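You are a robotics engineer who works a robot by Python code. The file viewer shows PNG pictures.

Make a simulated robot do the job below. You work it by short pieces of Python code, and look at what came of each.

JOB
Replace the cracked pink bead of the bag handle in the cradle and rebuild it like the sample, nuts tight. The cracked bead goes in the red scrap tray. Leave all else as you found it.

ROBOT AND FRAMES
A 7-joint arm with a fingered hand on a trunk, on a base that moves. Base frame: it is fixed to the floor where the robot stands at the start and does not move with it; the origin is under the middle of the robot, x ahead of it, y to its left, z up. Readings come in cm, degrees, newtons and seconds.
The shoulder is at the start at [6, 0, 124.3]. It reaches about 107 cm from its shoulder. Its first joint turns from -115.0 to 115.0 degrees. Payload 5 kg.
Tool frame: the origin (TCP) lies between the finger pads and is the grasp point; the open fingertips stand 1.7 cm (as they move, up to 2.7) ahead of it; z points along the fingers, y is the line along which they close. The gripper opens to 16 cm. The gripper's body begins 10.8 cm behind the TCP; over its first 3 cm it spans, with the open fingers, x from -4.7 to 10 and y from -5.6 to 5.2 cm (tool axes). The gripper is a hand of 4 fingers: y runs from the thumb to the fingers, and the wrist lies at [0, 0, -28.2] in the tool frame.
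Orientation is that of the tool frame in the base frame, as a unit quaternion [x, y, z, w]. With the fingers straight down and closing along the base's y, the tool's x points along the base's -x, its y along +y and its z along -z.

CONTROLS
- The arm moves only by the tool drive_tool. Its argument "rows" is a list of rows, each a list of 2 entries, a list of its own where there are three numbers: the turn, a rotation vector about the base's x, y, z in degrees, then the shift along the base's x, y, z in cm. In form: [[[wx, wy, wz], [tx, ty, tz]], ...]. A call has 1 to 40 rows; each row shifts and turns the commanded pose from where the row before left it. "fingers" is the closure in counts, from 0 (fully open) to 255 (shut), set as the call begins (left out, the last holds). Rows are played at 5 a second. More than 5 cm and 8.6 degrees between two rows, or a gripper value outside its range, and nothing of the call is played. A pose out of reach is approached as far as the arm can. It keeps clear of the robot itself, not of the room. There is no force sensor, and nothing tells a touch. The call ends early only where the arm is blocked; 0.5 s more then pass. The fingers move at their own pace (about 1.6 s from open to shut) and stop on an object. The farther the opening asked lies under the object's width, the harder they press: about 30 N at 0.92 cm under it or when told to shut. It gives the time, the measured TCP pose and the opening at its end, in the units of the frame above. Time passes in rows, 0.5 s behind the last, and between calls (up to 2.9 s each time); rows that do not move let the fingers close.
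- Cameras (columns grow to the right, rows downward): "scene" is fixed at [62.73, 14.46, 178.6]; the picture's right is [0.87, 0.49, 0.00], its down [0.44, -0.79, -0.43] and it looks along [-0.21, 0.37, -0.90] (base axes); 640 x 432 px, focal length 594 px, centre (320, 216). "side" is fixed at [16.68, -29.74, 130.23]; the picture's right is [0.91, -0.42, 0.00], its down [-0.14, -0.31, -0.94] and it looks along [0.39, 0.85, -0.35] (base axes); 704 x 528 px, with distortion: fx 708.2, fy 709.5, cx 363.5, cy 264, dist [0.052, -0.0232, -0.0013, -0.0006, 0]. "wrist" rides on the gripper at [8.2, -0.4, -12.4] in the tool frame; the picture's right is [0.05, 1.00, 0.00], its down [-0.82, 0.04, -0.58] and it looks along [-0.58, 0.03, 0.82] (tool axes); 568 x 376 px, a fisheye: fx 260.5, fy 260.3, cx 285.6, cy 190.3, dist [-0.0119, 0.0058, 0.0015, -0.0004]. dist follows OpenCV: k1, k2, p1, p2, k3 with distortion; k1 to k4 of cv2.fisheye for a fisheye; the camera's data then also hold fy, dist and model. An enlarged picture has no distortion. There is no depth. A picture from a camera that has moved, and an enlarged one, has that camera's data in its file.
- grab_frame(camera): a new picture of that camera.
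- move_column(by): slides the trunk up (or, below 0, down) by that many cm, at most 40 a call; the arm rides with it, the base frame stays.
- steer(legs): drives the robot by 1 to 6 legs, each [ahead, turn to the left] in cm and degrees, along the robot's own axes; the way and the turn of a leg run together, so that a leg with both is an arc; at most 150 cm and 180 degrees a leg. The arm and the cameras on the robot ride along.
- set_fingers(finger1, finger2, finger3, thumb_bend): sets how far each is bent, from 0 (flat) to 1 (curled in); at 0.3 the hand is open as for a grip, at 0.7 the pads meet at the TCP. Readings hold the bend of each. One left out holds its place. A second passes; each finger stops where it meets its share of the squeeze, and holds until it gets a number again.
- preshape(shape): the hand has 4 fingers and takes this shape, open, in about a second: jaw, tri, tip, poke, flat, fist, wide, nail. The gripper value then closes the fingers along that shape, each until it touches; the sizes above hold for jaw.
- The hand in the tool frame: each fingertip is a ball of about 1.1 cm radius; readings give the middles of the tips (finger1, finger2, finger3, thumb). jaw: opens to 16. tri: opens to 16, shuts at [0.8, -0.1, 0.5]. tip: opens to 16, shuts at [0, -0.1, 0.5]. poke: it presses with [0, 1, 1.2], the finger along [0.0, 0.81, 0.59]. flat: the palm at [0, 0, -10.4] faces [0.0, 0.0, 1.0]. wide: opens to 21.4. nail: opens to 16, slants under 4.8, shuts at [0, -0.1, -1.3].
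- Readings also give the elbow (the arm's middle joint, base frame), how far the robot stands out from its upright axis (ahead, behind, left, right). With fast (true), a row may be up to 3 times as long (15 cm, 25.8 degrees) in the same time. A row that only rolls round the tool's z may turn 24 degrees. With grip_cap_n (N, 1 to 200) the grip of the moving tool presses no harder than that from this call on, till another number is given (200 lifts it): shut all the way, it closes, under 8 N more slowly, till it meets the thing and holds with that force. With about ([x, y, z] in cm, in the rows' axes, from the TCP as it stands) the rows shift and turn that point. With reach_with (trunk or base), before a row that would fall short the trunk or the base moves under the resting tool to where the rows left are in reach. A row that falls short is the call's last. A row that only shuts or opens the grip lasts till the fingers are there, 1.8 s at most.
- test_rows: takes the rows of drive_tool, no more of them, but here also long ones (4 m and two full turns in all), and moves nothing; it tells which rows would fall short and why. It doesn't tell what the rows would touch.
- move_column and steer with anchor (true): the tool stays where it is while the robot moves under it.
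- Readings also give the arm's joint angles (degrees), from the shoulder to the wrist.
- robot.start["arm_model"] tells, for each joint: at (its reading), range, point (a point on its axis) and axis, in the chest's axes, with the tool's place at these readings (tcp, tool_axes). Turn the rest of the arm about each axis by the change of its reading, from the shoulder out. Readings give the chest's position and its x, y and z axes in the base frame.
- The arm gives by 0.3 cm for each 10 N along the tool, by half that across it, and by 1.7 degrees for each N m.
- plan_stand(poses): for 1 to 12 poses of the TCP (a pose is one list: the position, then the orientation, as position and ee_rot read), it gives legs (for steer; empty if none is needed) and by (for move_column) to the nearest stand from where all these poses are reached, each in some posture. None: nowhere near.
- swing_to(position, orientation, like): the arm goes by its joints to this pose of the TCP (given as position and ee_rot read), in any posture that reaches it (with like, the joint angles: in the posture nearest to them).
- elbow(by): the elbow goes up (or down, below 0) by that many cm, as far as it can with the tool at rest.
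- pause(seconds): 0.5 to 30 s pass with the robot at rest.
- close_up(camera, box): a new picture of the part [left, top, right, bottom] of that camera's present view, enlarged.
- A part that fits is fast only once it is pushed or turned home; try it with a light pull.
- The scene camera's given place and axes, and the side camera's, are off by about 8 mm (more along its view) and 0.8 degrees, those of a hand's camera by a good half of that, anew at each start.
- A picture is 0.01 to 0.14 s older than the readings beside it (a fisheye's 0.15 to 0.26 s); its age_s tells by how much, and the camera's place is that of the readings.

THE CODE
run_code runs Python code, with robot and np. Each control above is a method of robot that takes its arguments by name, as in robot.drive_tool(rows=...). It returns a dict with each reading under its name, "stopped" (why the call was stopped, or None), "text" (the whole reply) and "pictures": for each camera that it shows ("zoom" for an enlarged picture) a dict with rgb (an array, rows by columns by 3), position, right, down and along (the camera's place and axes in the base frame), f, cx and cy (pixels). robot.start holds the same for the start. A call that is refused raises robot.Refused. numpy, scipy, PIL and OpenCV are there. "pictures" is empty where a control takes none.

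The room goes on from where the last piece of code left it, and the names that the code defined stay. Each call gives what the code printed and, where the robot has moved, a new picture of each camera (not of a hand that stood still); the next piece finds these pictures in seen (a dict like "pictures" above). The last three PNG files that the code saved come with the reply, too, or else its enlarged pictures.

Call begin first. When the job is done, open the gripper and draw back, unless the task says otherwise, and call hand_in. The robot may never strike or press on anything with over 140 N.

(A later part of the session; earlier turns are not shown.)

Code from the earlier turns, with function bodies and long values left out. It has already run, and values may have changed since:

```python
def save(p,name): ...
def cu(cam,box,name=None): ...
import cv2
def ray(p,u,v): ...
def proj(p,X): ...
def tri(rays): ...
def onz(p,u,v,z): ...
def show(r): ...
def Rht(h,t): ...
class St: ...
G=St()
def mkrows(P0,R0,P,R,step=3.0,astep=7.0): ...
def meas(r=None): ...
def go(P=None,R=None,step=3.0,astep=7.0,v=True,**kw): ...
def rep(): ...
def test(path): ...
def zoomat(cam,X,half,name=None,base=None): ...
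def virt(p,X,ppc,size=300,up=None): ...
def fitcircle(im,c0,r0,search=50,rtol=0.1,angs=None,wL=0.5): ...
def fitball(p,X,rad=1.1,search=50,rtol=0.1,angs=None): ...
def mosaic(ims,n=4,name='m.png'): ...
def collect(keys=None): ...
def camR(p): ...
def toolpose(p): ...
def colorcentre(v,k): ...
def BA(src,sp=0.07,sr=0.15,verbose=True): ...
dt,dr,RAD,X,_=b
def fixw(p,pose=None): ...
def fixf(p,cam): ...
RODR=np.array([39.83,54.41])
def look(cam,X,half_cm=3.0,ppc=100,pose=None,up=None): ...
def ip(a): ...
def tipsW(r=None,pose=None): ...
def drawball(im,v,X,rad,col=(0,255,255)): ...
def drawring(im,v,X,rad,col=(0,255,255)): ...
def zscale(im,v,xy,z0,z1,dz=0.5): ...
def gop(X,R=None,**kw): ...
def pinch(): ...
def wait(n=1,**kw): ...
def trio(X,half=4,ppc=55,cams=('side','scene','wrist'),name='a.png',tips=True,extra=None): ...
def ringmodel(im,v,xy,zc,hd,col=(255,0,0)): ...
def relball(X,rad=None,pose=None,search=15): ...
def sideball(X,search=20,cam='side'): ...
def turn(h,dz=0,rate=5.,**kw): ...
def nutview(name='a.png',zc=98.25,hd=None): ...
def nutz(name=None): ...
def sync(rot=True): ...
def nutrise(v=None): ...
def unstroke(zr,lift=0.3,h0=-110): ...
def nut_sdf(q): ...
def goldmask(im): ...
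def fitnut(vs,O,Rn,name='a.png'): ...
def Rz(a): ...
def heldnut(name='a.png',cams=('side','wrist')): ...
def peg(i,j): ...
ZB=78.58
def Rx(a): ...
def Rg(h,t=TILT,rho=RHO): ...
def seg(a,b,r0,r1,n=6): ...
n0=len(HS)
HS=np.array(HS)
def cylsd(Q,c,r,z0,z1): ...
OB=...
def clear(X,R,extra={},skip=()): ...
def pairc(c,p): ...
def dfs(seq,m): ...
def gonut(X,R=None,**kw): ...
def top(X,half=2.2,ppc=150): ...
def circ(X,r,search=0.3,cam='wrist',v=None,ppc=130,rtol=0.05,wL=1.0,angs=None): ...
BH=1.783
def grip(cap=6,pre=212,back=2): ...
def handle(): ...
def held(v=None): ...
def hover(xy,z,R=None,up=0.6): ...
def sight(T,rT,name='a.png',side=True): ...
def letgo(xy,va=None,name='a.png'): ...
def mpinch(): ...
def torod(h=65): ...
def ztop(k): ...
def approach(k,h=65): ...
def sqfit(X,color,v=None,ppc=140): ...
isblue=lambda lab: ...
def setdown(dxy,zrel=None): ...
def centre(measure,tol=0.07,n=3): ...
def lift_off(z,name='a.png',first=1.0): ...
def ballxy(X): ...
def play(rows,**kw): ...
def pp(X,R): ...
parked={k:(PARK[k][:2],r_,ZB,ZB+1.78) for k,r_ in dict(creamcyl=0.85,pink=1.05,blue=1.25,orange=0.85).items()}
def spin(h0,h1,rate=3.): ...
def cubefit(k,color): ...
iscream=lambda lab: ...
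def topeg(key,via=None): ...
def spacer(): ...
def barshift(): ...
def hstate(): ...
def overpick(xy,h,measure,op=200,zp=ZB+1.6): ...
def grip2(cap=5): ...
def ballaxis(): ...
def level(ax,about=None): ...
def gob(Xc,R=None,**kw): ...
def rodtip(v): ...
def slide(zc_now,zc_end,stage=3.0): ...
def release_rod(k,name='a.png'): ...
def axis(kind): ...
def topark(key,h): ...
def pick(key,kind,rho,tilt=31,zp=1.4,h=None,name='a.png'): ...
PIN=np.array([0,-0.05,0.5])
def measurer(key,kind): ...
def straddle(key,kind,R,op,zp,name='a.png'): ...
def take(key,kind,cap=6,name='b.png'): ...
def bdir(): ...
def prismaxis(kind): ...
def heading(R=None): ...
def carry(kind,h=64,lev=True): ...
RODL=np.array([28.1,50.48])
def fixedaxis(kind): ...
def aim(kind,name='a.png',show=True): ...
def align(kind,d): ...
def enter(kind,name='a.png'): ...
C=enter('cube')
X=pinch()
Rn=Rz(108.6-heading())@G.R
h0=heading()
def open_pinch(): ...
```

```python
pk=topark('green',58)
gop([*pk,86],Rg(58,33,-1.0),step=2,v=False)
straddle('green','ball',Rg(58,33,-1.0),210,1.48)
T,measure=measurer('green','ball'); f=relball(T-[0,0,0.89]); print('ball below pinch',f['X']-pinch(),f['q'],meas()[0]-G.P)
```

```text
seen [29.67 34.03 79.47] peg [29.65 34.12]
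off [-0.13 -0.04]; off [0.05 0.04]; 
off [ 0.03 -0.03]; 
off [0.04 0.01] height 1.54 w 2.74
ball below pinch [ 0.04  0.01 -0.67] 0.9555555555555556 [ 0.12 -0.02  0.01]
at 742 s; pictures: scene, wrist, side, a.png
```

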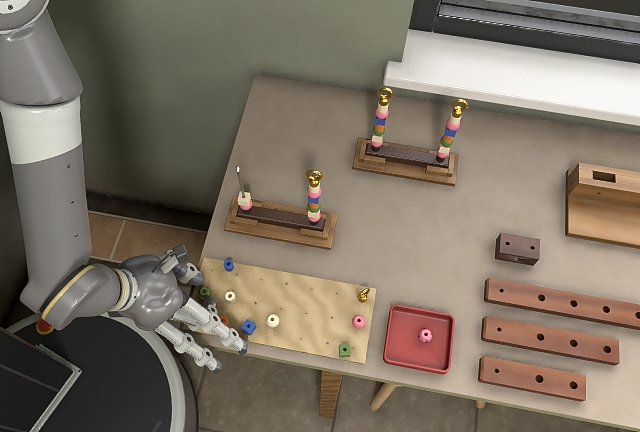

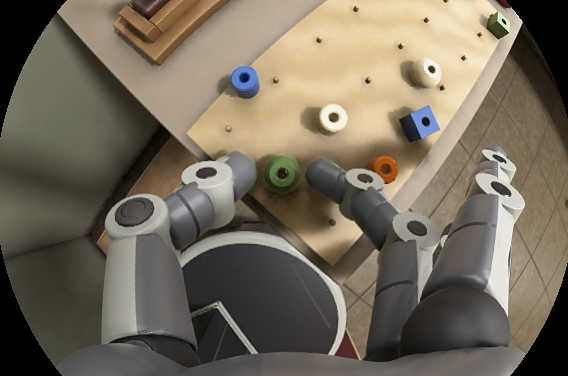

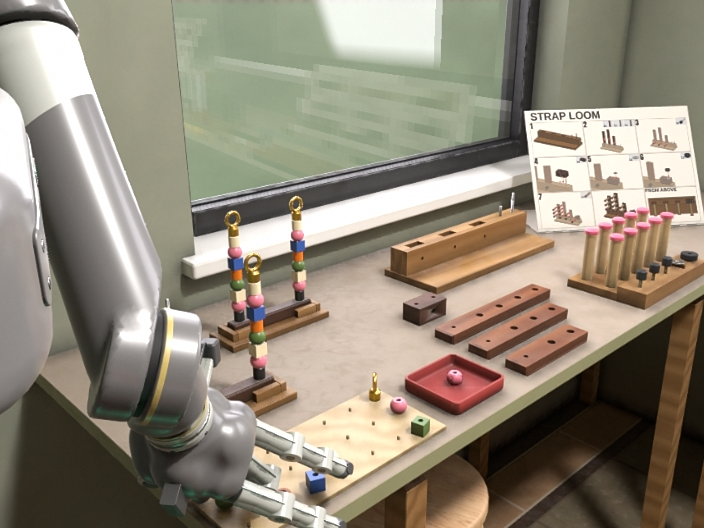

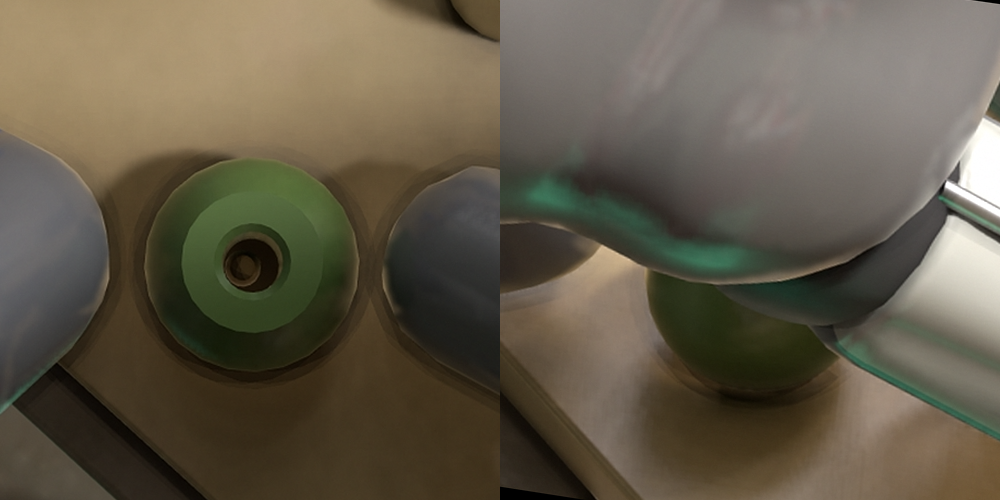

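```python
take('green','ball')
for i in range(2):
    G.r=robot.pause(seconds=3); C,ax,q,v=ballaxis(); print(C-pinch(),ax,q)
```

```text
grip w 1.6 tips [[2.99, 10.17, 0.14], [0.04, 1.8, 0.6], [-3.03, 10.03, 0.22], [-0.04, -2.05, 0.36]] [0.21, 0.66, 0.22, 0.66]
centre-pinch [-0.22  0.06 -1.03] axis [0.01 0.05 1.  ] (np.float64(0.49), np.float64(0.83)) [[3.04, 12.49, -1.57], [0.0, 1.11, 0.34], [-2.96, 12.3, -1.3], [-0.04, -1.98, 0.41]]
[-0.23  0.06 -1.02] [0.01 0.05 1.  ] (np.float64(0.5), np.float64(0.84))
[-0.23  0.06 -1.03] [0.01 0.05 1.  ] (np.float64(0.51), np.float64(0.84))
at 753 s; pictures: scene, wrist, side, b.png
```

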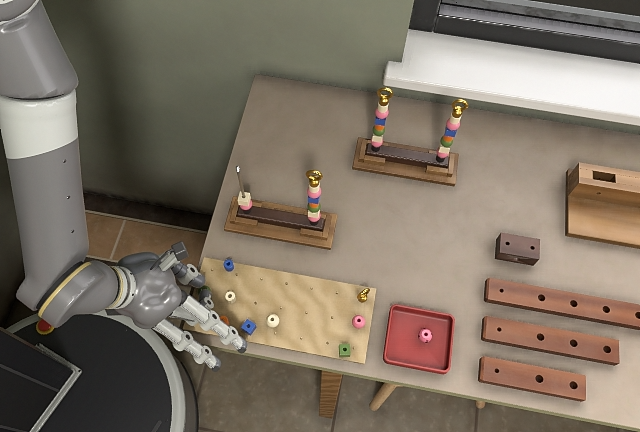

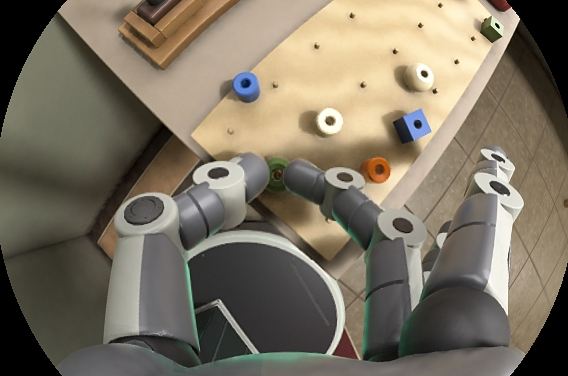

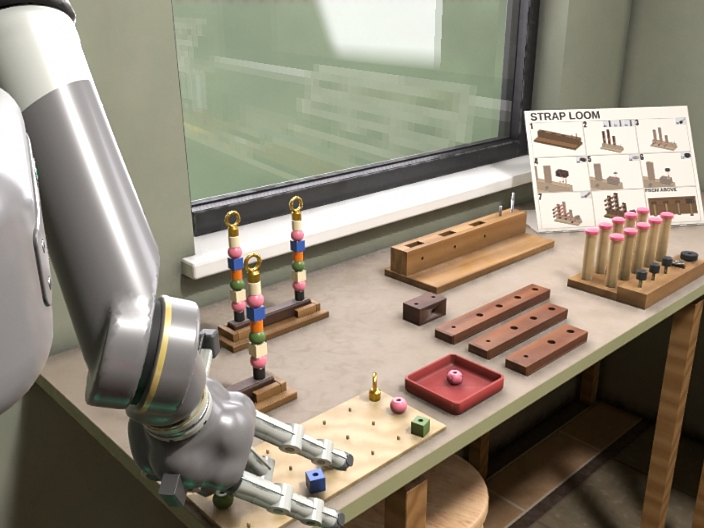

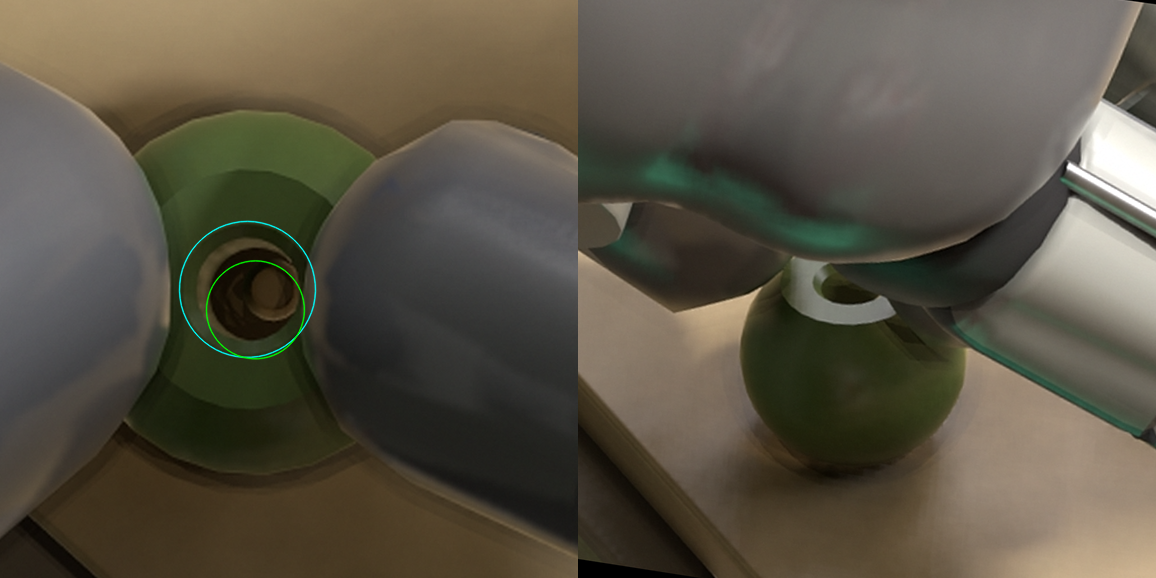

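```python
go(G.P+[0,0,1.5],step=0.4,v=False); wait(2,fingers=205)
del parked['creamcube'],parked['green']
OB.pop('pink')
print([(h,t,rho,round(float(clear([*peg(1,0)[:2],ZB+1.35],Rg(h,t,rho),parked)[0]),2),clear([*peg(1,0)[:2],ZB+1.35],Rg(h,t,rho),parked)[1]) for h in (80,85,90) for t in (27,31) for rho in (3.5,)])
PINB=PIN.copy()
straddle('green','ball',Rg(86,30,3.5),208,1.75)
T,measure=measurer('green','ball')
v0=top(T,6,50); save(v0,'b.png')
```

```text
[(80, 27, 3.5, 0.29, 'orange'), (80, 31, 3.5, 0.19, 'orange'), (85, 27, 3.5, 0.25, 'creamcyl'), (85, 31, 3.5, 0.2, 'orange'), (90, 27, 3.5, -0.17, 'blue'), (90, 31, 3.5, -0.18, 'blue')]
seen [29.51 34.19 79.47] peg [29.65 34.12]
off [ 0.06 -0.01]; 
off [ 0.03 -0.11]; off [-0.02 -0.02]; 
off [-0.08 -0.02] height 1.7 w 3.12
at 762 s; pictures: scene, wrist, side, a.png, b.png
```

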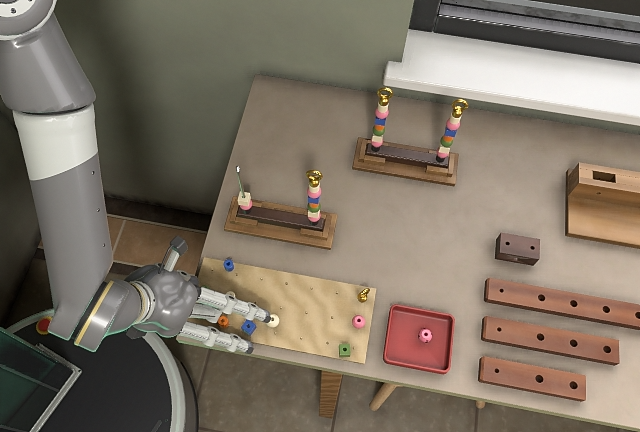

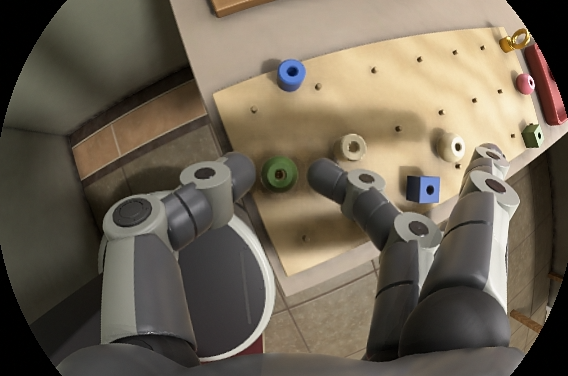

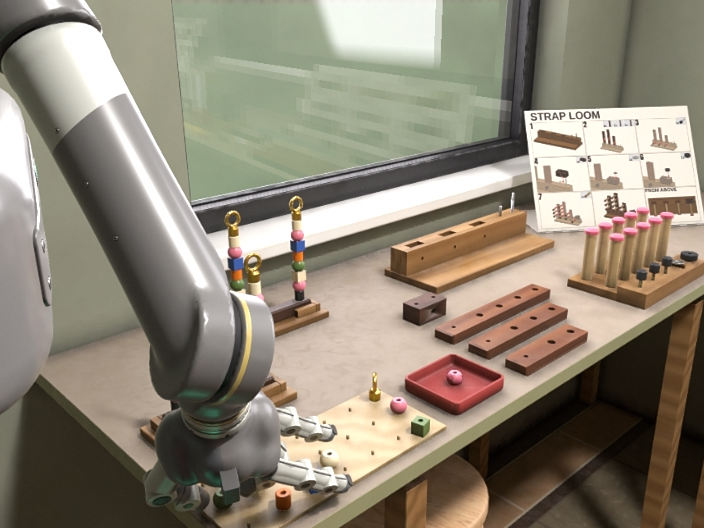

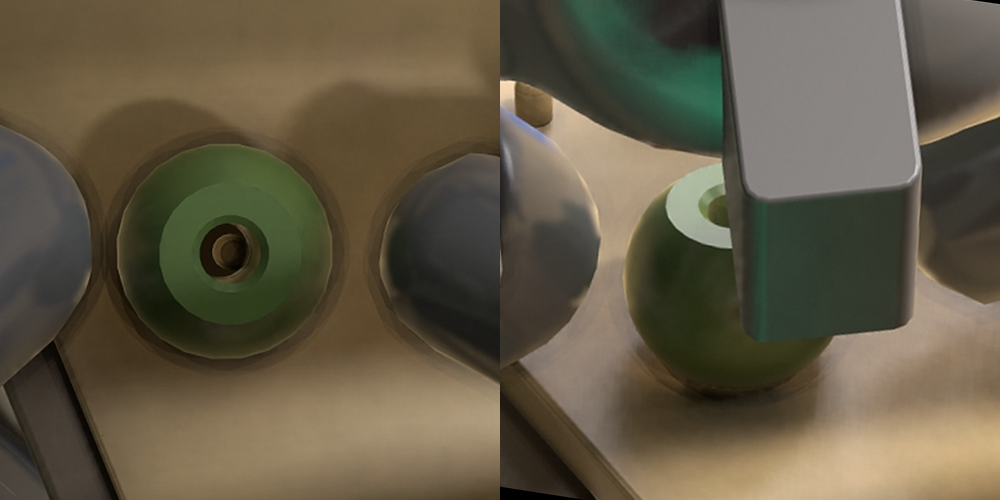

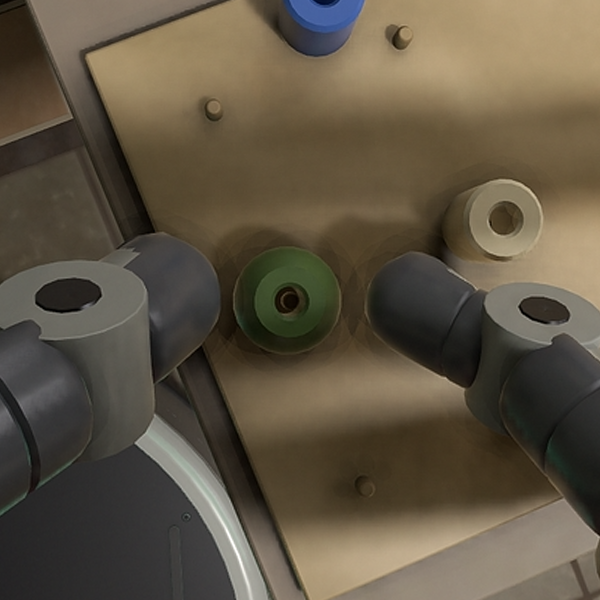

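```python
import inspect
T,measure=measurer('green','ball')
print('before',mpinch()-[0,0,ZB],G.r['fingertips'])
go(G.P-0.1*bdir(),v=False); wait(1)
m=mpinch(); go(G.P+[0,0,ZB+1.38-m[2]],step=0.1,v=False); wait(1); rep()
print('off',(measure()-pinch())[:2],'height',round(mpinch()[2]-ZB,2),'w',G.r['gripper_width'],G.r['fingertips'],G.r['bend'])
v0=top(T,2.5,100); vb=look('side',T-[0,0,0.5],2.5,100); mosaic([v0['rgb'],vb['rgb']],2,'a.png')
```

```text
before [29.6  34.07  1.7 ] [[2.95, 12.25, -1.3], [0.0, 2.54, 0.6], [-3.01, 12.21, -1.15], [0.06, -2.69, 0.4]]
t 764.2 P [29.48 34.   80.42] err [0.05 0.14 0.01] rerr [-0.1  -0.21  0.01] w 3.12 tips [0.0, 2.54, 0.6] [0.06, -2.69, 0.4] q [-80.8, 83.0, -26.8, 125.7, 132.7, 75.1, -92.2]
off [ 0.04 -0.02] height 1.45 w 3.12 [[2.95, 12.25, -1.3], [0.0, 2.54, 0.6], [-3.01, 12.21, -1.15], [0.06, -2.69, 0.4]] [0.02, 0.63, 0.03, 0.62]
at 764 s; pictures: scene, wrist, side, a.png
```

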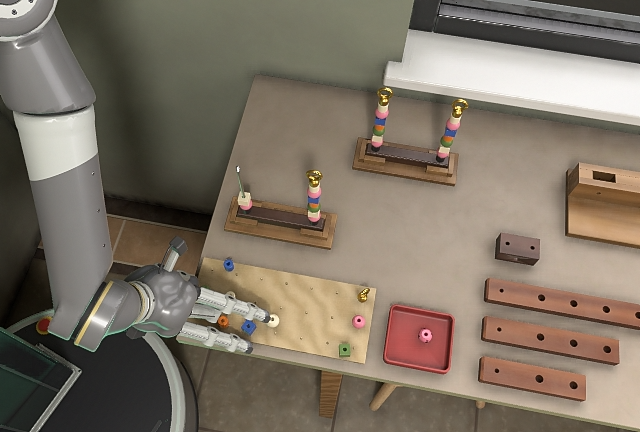

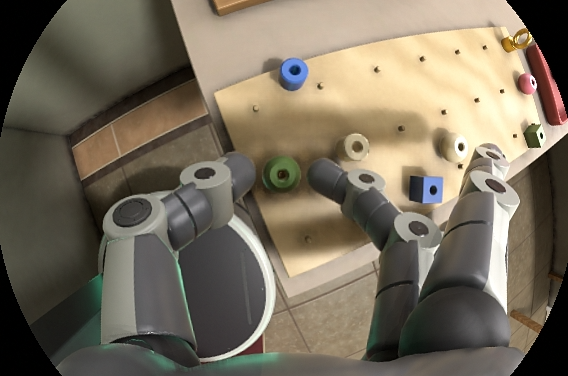

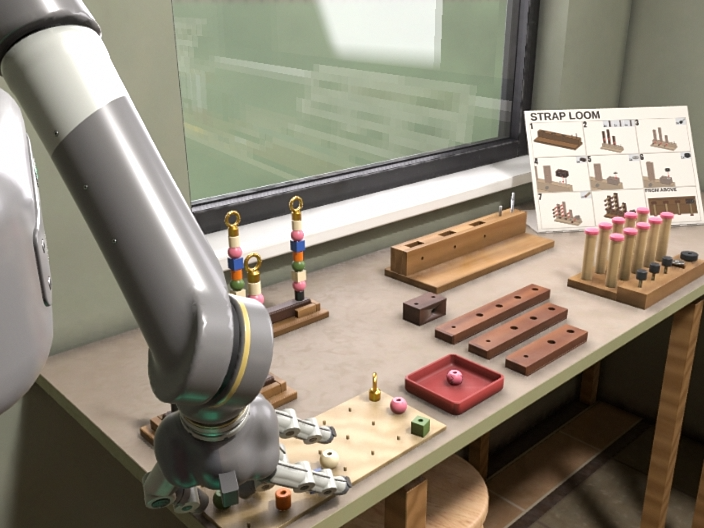

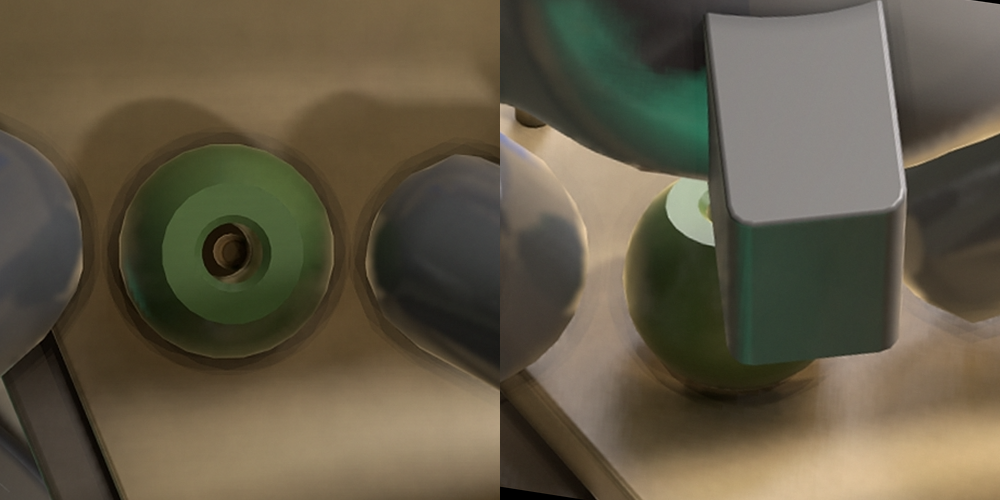

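```python
go(G.P+[0,0,-0.05],v=False)
take('green','ball')
```

```text
grip w 1.98 tips [[2.96, 10.55, -0.14], [0.01, 1.95, 0.52], [-3.06, 10.59, -0.08], [-0.06, -2.19, 0.44]] [0.19, 0.66, 0.18, 0.65]
centre-pinch [ 0.    0.07 -1.77] axis [-0.22 -0.    0.98] (np.float64(0.53), np.float64(0.81)) [[3.03, 12.58, -1.6], [0.08, 1.42, 0.43], [-3.01, 11.7, -0.96], [0.05, -1.81, 0.26]]
at 770 s; pictures: scene, wrist, side, b.png
```

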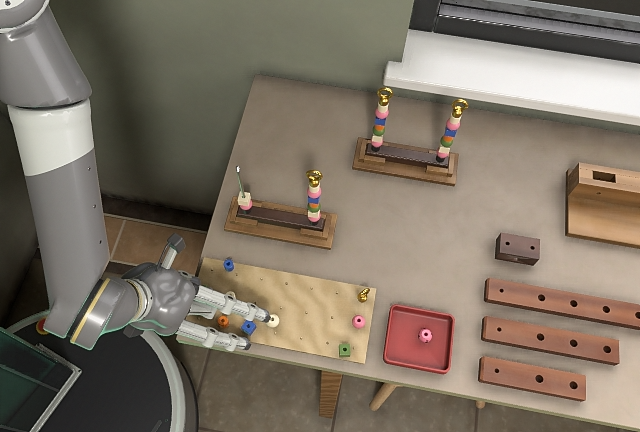

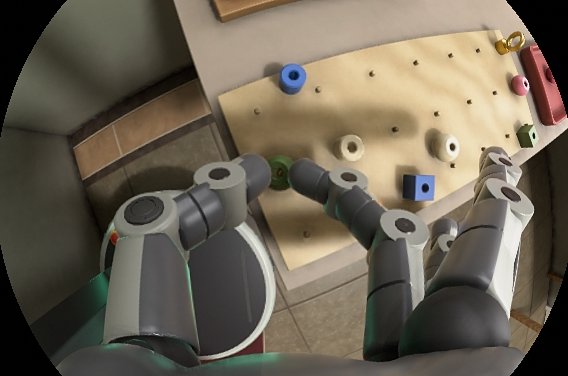

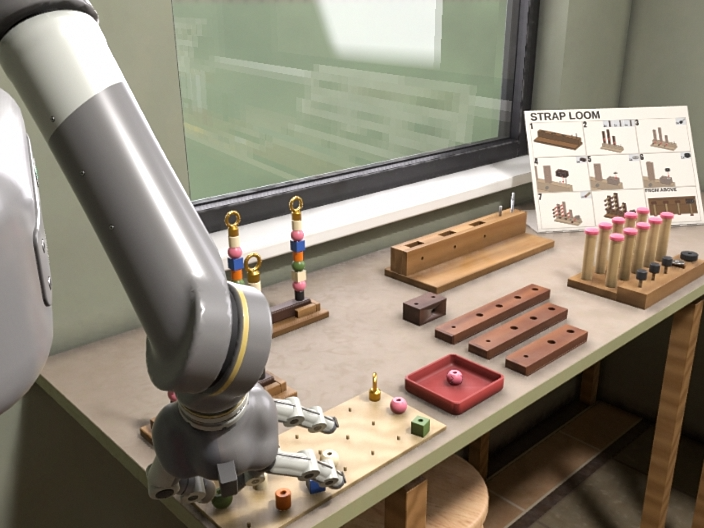

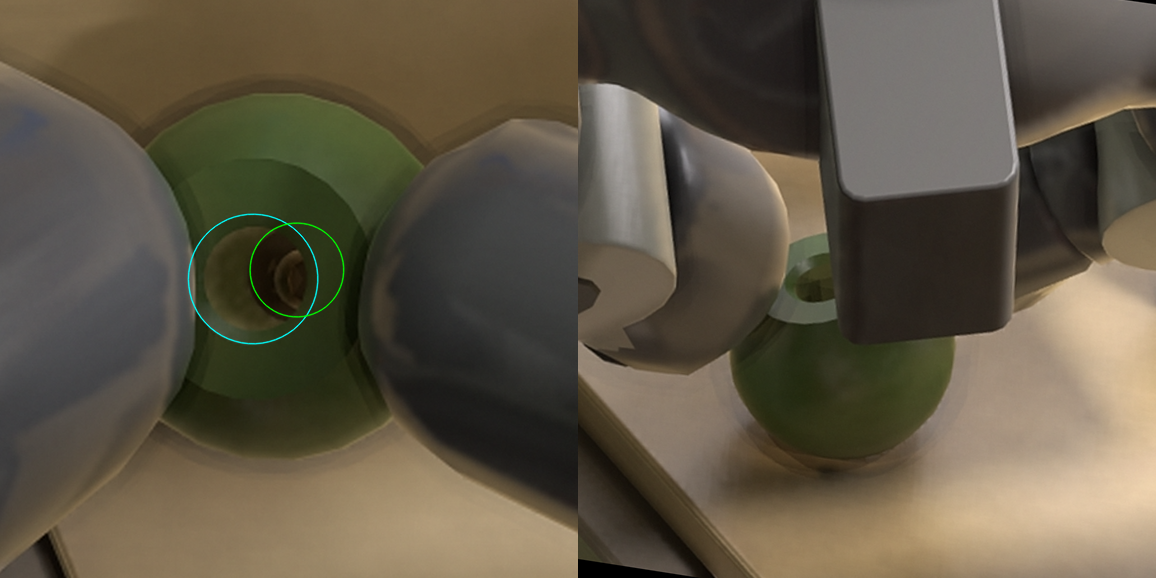

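```python
wait(2,fingers=206); go(G.P+[0,0,0.5],step=0.2,v=False); wait(1); rep(); print(G.r['fingertips'])
T,measure=measurer('green','ball')
print('ball',measure(),'peg',T,'height',mpinch()[2]-ZB)
v0=top([T[0]-1,T[1],ZB],4,70); im=v0['rgb'].copy()
for r in (1,2,3): drawring(im,v0,[*T[:2],ZB],r)
vb=look('side',T-[0,0,0.9],4,70); mosaic([im,vb['rgb']],2,'a.png')
print(HS.shape,n0); print(np.round(HS[n0:],2))
```

```text
t 772.4 P [29.31 33.78 81.97] err [-0.12 -0.08  0.01] rerr [ 0.06 -0.22  0.01] w 3.07 tips [0.09, 2.57, 0.61] [-0.06, -2.77, 0.42] q [-81.2, 80.8, -27.4, 127.8, 131.8, 75.2, -92.1]
[[2.97, 12.53, -1.49], [0.09, 2.57, 0.61], [-2.93, 12.44, -1.54], [-0.06, -2.77, 0.42]]
ball [29.7  34.15 79.47] peg [29.65 34.12 80.36] height 2.9930432165133283
(71, 4) 36
[[ -3.    12.4   -1.5    1.15]
 [ -3.    11.41  -2.44   1.18]
 [ -3.    10.42  -3.39   1.21]
 [ -3.     9.43  -4.33   1.23]
 [ -3.     8.44  -5.28   1.26]
 [ -3.     7.46  -6.22   1.29]
 [ -3.     6.47  -7.17   1.32]
 [ -3.     5.48  -8.11   1.34]
 [ -3.     4.49  -9.06   1.37]
 [ -3.     3.5  -10.     1.4 ]
 [ -3.    11.    -0.3    1.15]
 [ -3.    10.12  -1.35   1.2 ]
 [ -3.     9.25  -2.4    1.25]
 [ -3.     8.38  -3.45   1.3 ]
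 [ -3.     7.5   -4.5    1.35]
 [  3.    12.4   -1.5    1.15]
 [  3.    11.41  -2.44   1.18]
 [  3.    10.42  -3.39   1.21]
 [  3.     9.43  -4.33   1.23]
 [  3.     8.44  -5.28   1.26]
 [  3.     7.46  -6.22   1.29]
 [  3.     6.47  -7.17   1.32]
 [  3.     5.48  -8.11   1.34]
 [  3.     4.49  -9.06   1.37]
 [  3.     3.5  -10.     1.4 ]
 [  3.    11.    -0.3    1.15]
 [  3.    10.12  -1.35   1.2 ]
 [  3.     9.25  -2.4    1.25]
 [  3.     8.38  -3.45   1.3 ]
 [  3.     7.5   -4.5    1.35]
 [ -2.    -2.5  -13.5    3.2 ]
 [ -2.     2.5  -13.5    3.2 ]
 [  2.    -2.5  -13.5    3.2 ]
 [  2.     2.5  -13.5    3.2 ]
 [  8.6   -0.4  -13.3    1.6 ]]
at 772 s; pictures: scene, wrist, side, a.png
```

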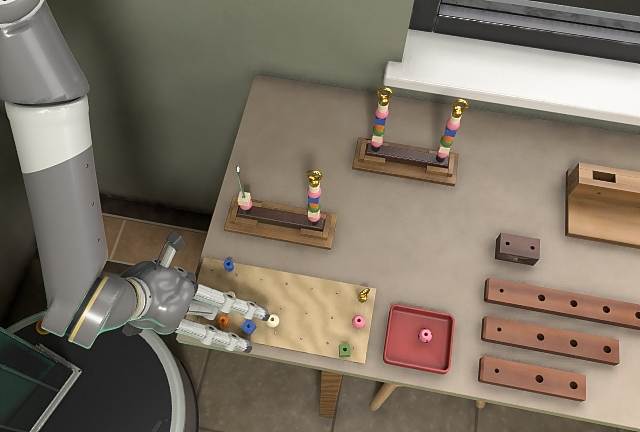

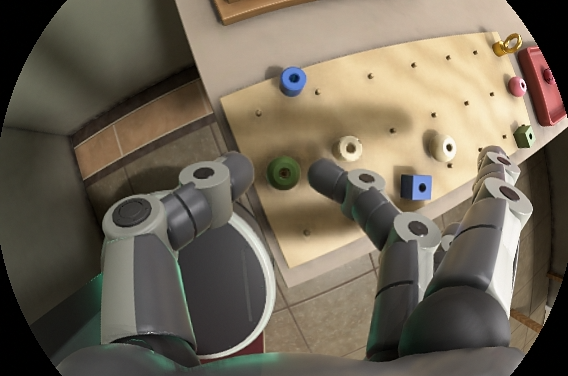

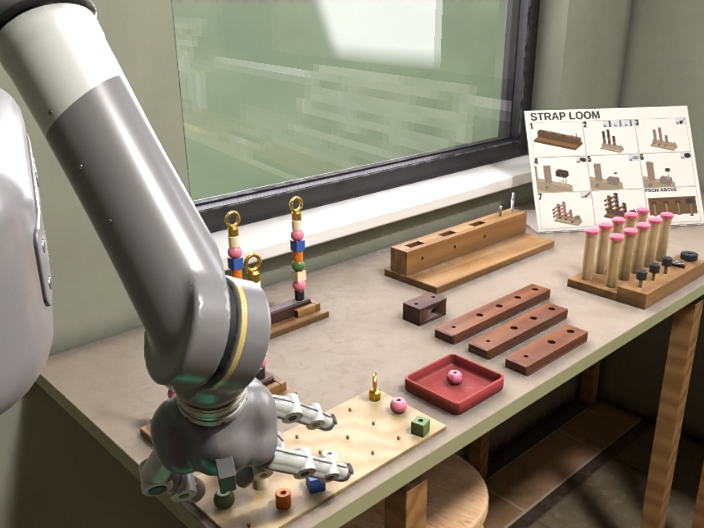

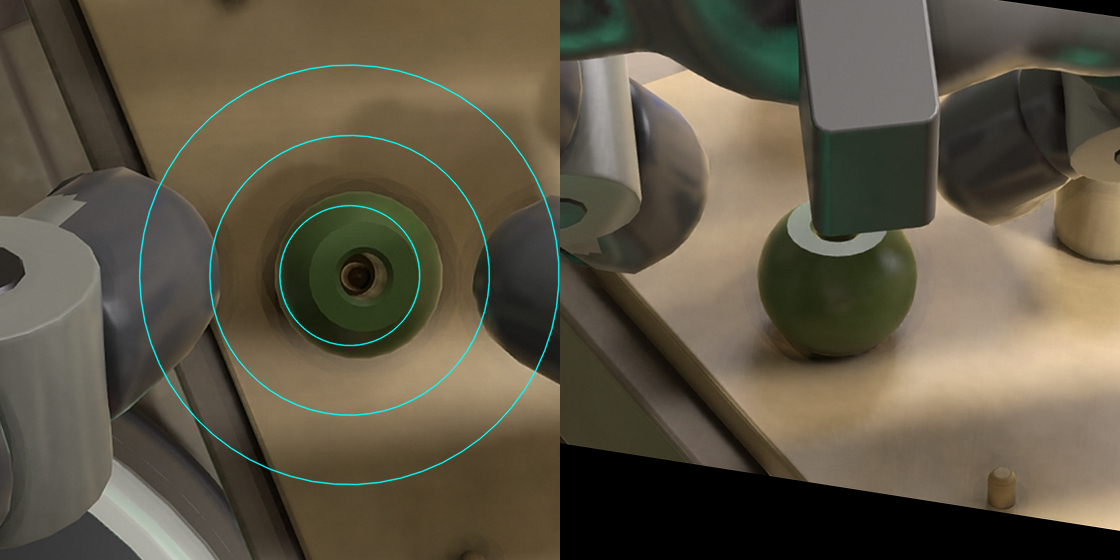

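```python
R=Rg(86,30,5.0)
print('tip heights rel pinch',[(R@(np.array(t)-PIN))[2].round(2) for t in ([0,2.0,0.55],[0,-2.2,0.42])])
c=measure(); gop([*c[:2],ZB+2.9],R,step=0.3,v=False); wait(1,fingers=208); sync(); centre(measure,tol=0.07)
go(G.P+[0,0,-0.7],step=0.2,v=False); wait(1); centre(measure,tol=0.08)
m=mpinch(); go(G.P+[0,0,ZB+1.55-m[2]],step=0.15,v=False); wait(1); rep(); print(mpinch()[2]-ZB,(measure()-pinch())[:2])
for i in range(3):
    go(G.P+[0,0,-0.11],step=0.06,v=False); wait(1); print('cmd',round(pinch()[2]-ZB,2),'meas',round(mpinch()[2]-ZB,2),G.r['fingertips'][1],G.r['fingertips'][3])
print('off',(measure()-pinch())[:2])
v0=top(T,2.5,100); vb=look('side',T-[0,0,0.9],2.5,100); mosaic([v0['rgb'],vb['rgb']],2,'a.png')
```

```text
tip heights rel pinch [np.float64(0.11), np.float64(-0.09)]
off [0.01 0.  ]; 
off [-0.01  0.01]; 
t 776.5 P [29.57 33.89 80.47] err [-0.12 -0.01 -0.01] rerr [ 0.2  -0.04  0.22] w 2.97 tips [-0.02, 2.45, 0.63] [-0.01, -2.76, 0.33] q [-81.4, 83.2, -26.6, 125.9, 134.6, 75.0, -92.7]
1.4211191192950139 [-0.09 -0.03]
cmd 1.35 meas 1.3 [-0.02, 2.45, 0.63] [-0.01, -2.76, 0.33]
cmd 1.24 meas 1.26 [-0.02, 2.45, 0.63] [0.01, -2.77, 0.41]
cmd 1.13 meas 1.29 [-0.03, 2.56, 0.62] [-0.02, -2.72, 0.39]
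off [-0.03 -0.03]
at 780 s; pictures: scene, wrist, side, a.png
```

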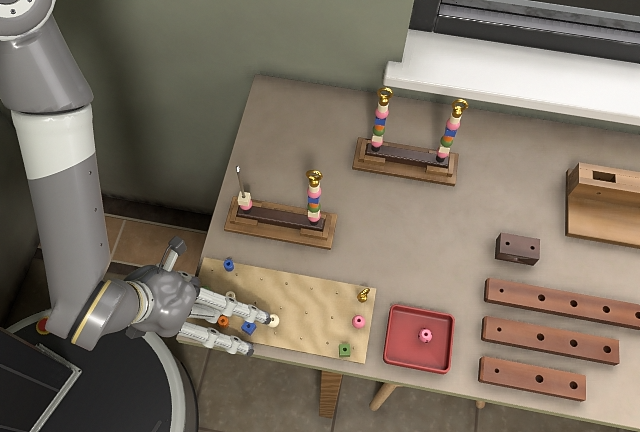

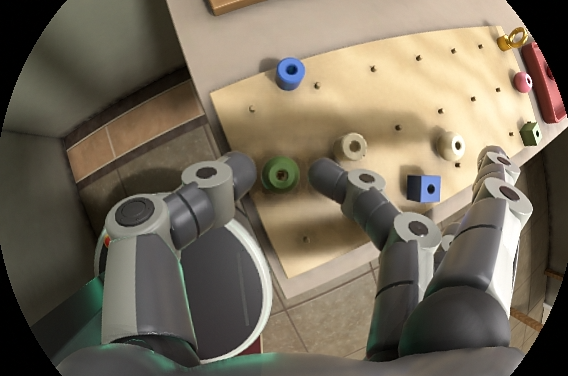

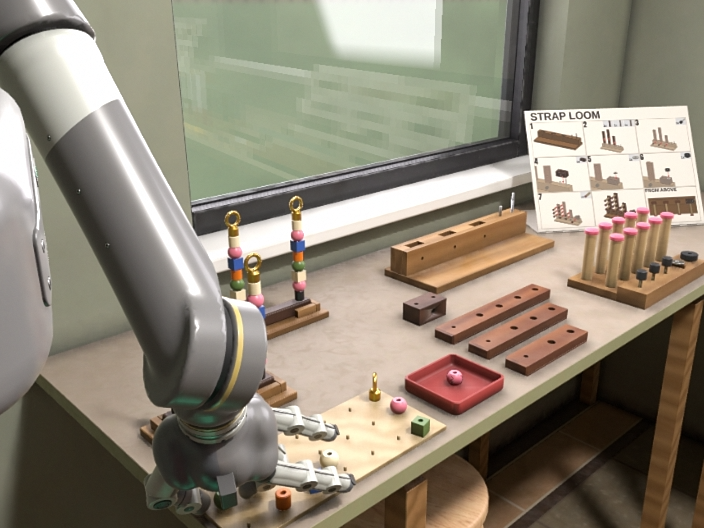

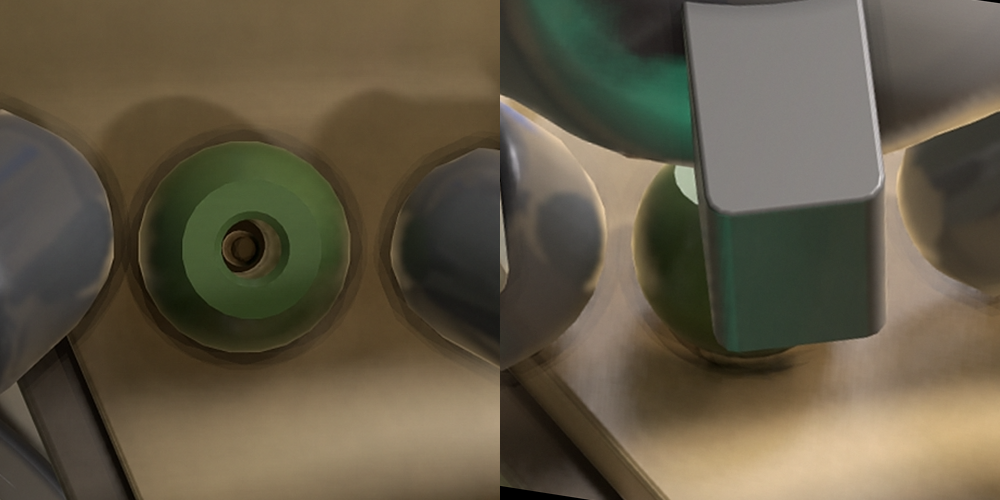

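```python
go(G.P+[0,0,0.1]-0.07*bdir(),v=False); wait(1); print(mpinch()[2]-ZB)
grip2(cap=5); print('h',mpinch()[2]-ZB)
va=top(T,2.0,120)
G.r=robot.set_fingers(finger1=0.0,finger3=0.0); print(G.r['fingertips'])
go(G.P+[0,0,1.1],step=0.15,v=False); wait(1)
C,ax,q,v=axis('ball'); print('centre-pinch',C-pinch(),'axis',ax,q,G.r['fingertips'])
im=v['rgb'].copy(); drawring(im,v,C+0.89*ax,0.387); drawring(im,v,C-0.81*ax,0.31,(0,255,0))
vb=look('side',T,2.89,100); mosaic([cv2.resize(va['rgb'],(578,578)),im,vb['rgb'][:578,:578]],3,'b.png')
```

```text
1.2856807085916842
grip w 1.71 tips [[2.97, 12.53, -1.49], [0.03, 1.6, 0.68], [-2.93, 12.44, -1.54], [-0.02, -2.72, 0.39]] [0.02, 0.67, 0.01, 0.63]
h 1.4146942378301475
[[3.04, 12.26, -1.29], [-0.03, 1.73, 0.71], [-3.05, 11.25, -0.41], [0.01, -2.62, 0.37]]
centre-pinch [-0.25 -0.01 -0.96] axis [-0.28  0.01  0.96] (np.float64(0.66), np.float64(0.9)) [[3.04, 12.26, -1.29], [-0.03, 1.6, 0.57], [-3.05, 11.25, -0.41], [-0.12, -2.39, 0.34]]
at 785 s; pictures: scene, wrist, side, b.png
```

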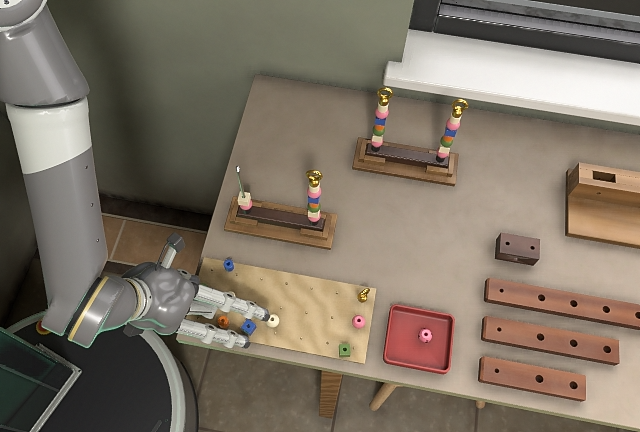

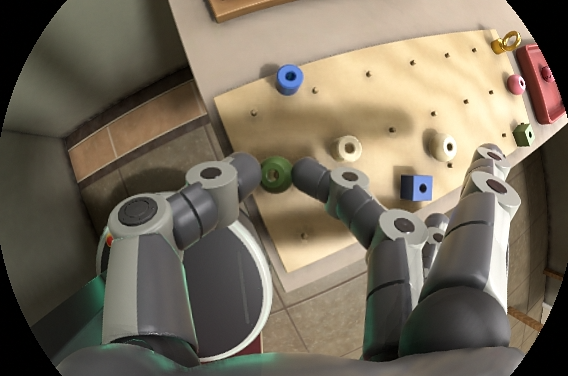

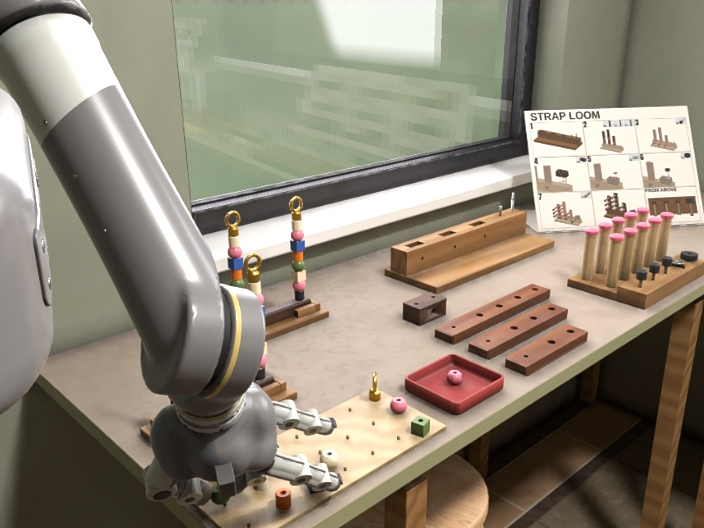

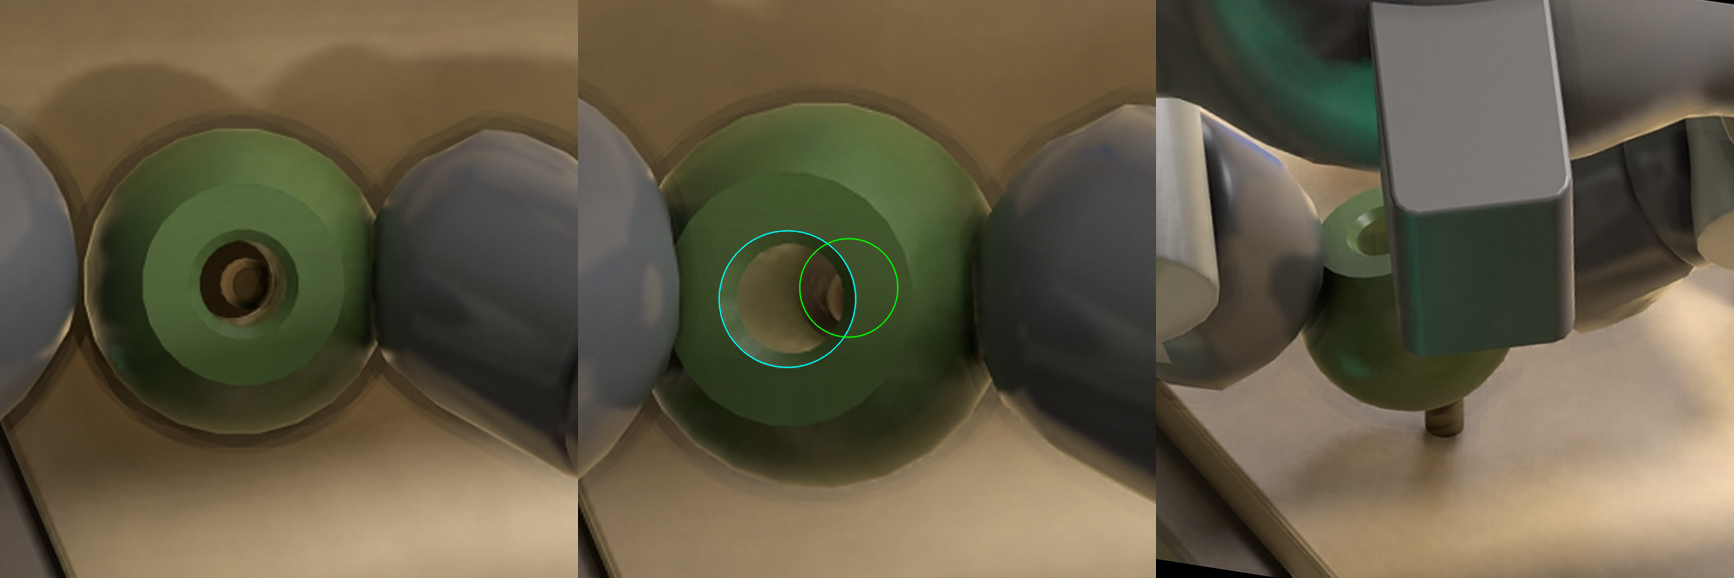

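```python
print('ball centre height',C[2]-ZB, 'pinch',pinch()[2]-ZB)
go(G.P+[0,0,-0.35],step=0.1,v=False); wait(1)
wait(2,fingers=206); wait(1); rep()
print('ball',measure(),'pinch',pinch(),mpinch()[2]-ZB)
v0=top(T,2.5,100); vb=look('side',T-[0,0,0.9],2.5,100); mosaic([v0['rgb'],vb['rgb']],2,'a.png')
```

```text
ball centre height 1.3754870045684413 pinch 2.333615790787647
t 788.6 P [29.53 33.85 81.13] err [-0.09 -0.05  0.13] rerr [ 0.12 -0.11  0.19] w 3.02 tips [0.05, 2.58, 0.71] [-0.05, -2.9, 0.4] q [-81.6, 82.3, -26.8, 126.8, 134.3, 75.0, -92.7]
ball [29.62 34.16 79.47] pinch [29.63 34.15 80.56] 2.130702517277385
at 789 s; pictures: scene, wrist, side, a.png
```

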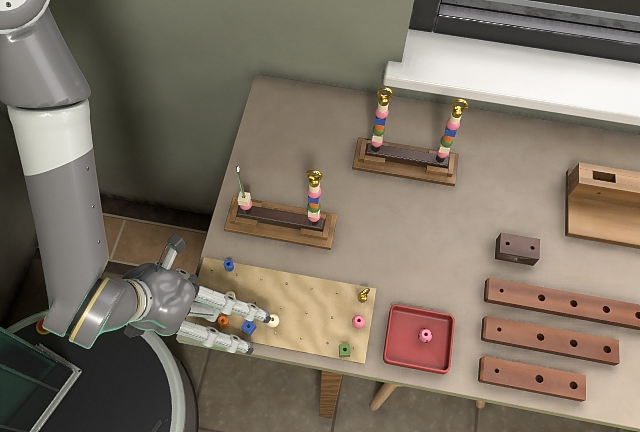

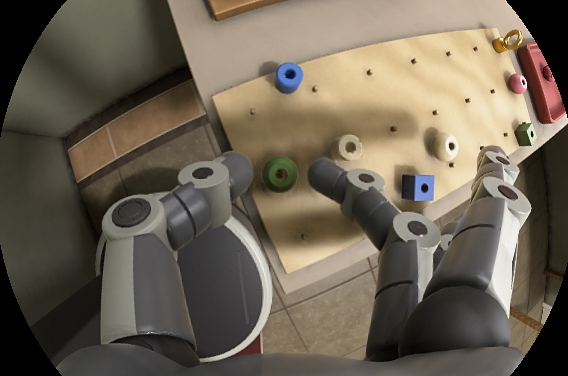

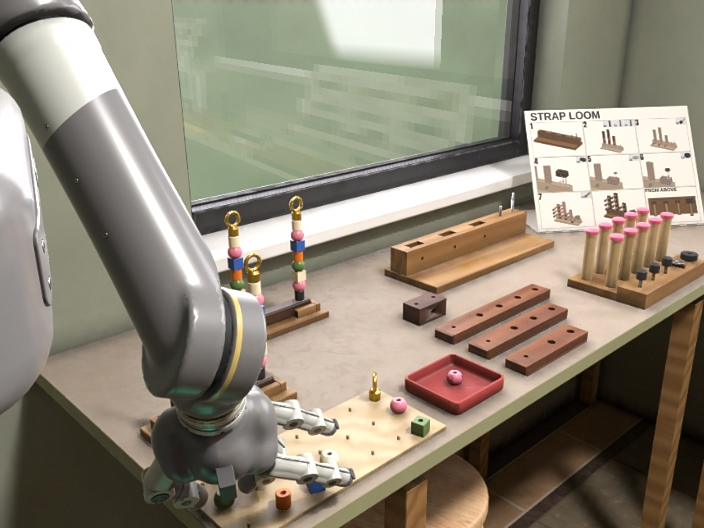

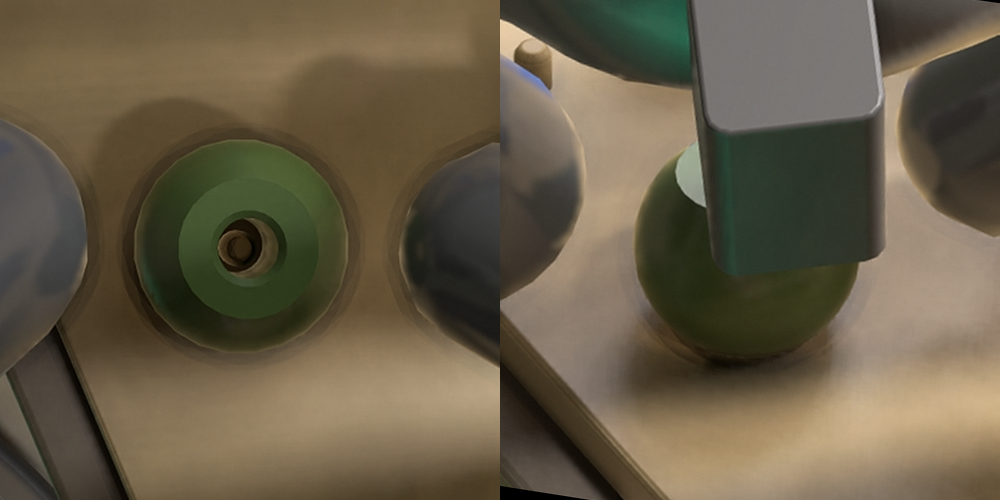

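```python
R=Rg(86,30,4.0); sync()
c=measure(); gop([*c[:2],ZB+2.0],R,step=0.2,v=False); wait(1,fingers=209); centre(measure,tol=0.05)
m=mpinch(); go(G.P+[0,0,ZB+1.38-m[2]]-0.05*bdir(),step=0.12,v=False); wait(1); rep(); print(mpinch()[2]-ZB,(measure()-pinch())[:2])
ims=[top(T,2.0,120)['rgb']]
ims.append(look('side',T-[0,0,0.9],2.0,120)['rgb'])
mosaic(ims,2,'a.png')
```

```text
off [ 0.02 -0.02]; 
t 791.3 P [29.56 33.83 80.44] err [ 0.03 -0.07  0.03] rerr [-0.12 -0.65  0.36] w 2.85 tips [-0.01, 2.51, 0.52] [0.04, -2.73, 0.45] q [-81.2, 83.2, -26.7, 125.7, 133.9, 74.8, -92.6]
1.4283380823480911 [0.03 0.01]
at 791 s; pictures: scene, wrist, side, a.png
```

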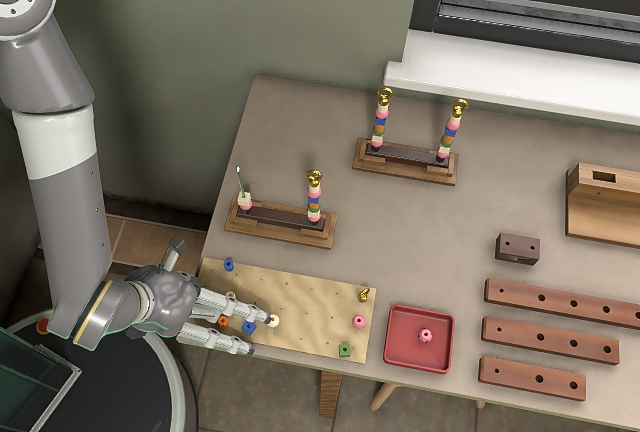

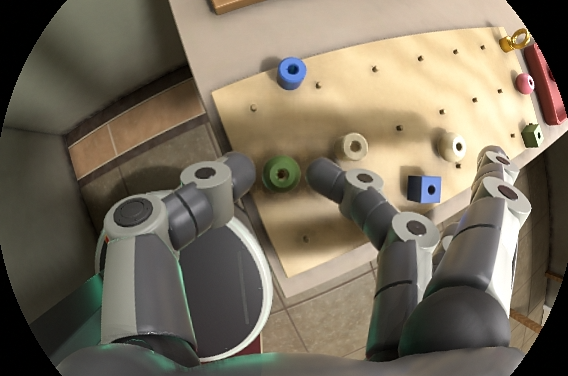

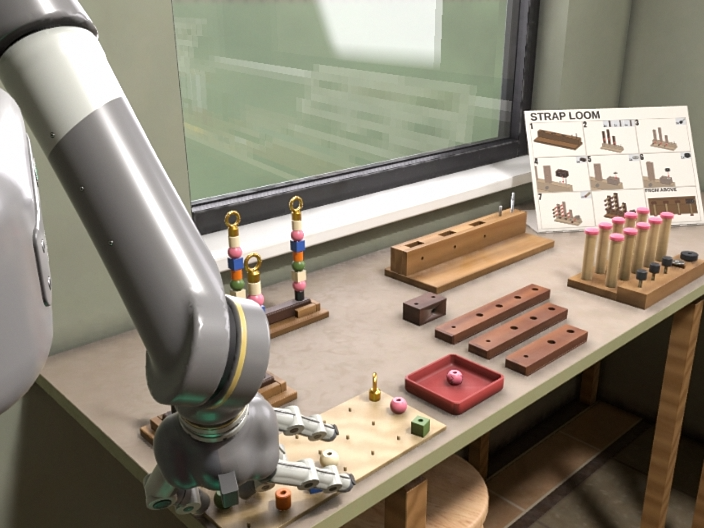

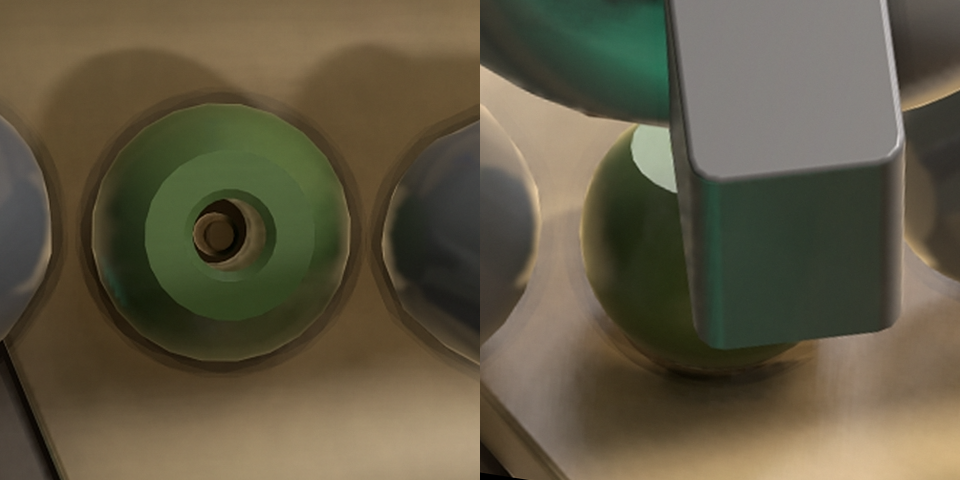

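```python
def stage(tag):
    v=top(pinch()-[0,0,0.5],1.8,110); f=fitball(v,pinch()-[0,0,0.55],rad=RAD,search=25,rtol=0.04)
    t=G.r['fingertips']; print(tag,'h',round(mpinch()[2]-ZB,2),'C-pinch',f['X']-pinch(),'tips',t[1],t[3],'w',G.r['gripper_width'],G.r['bend'])
    vb=look('side',T-[0,0,0.7],1.8,110)
    return np.vstack([v['rgb'],vb['rgb']])
go(G.P+[0,0,-0.06]+0.03*bdir(),v=False)
ims=[]
wait(3,fingers=255,grip_cap_n=4); ims.append(stage('grip'))
wait(2); ims.append(stage('wait'))
go(G.P+[0,0,0.3],step=0.15,v=False); ims.append(stage('up.3'))
go(G.P+[0,0,0.3],step=0.15,v=False); ims.append(stage('up.6'))
mosaic(ims,4,'a.png')
```

```text
grip h 1.44 C-pinch [-0.22  0.1  -0.63] tips [0.0, 1.72, 0.73] [-0.01, -2.52, 0.4] w 1.67 [0.03, 0.67, 0.03, 0.64]
wait h 1.45 C-pinch [-0.12  0.08 -0.57] tips [0.0, 1.72, 0.73] [-0.05, -2.5, 0.43] w 1.67 [0.18, 0.67, 0.16, 0.64]
up.3 h 1.66 C-pinch [-0.14  0.02 -0.63] tips [0.07, 1.76, 0.54] [0.08, -2.31, 0.4] w 1.57 [0.18, 0.67, 0.18, 0.65]
up.6 h 1.9 C-pinch [-0.22 -0.01 -1.24] tips [0.0, 1.58, 0.63] [0.08, -2.31, 0.4] w 1.55 [0.16, 0.68, 0.16, 0.65]
at 796 s; pictures: scene, wrist, side, a.png
```

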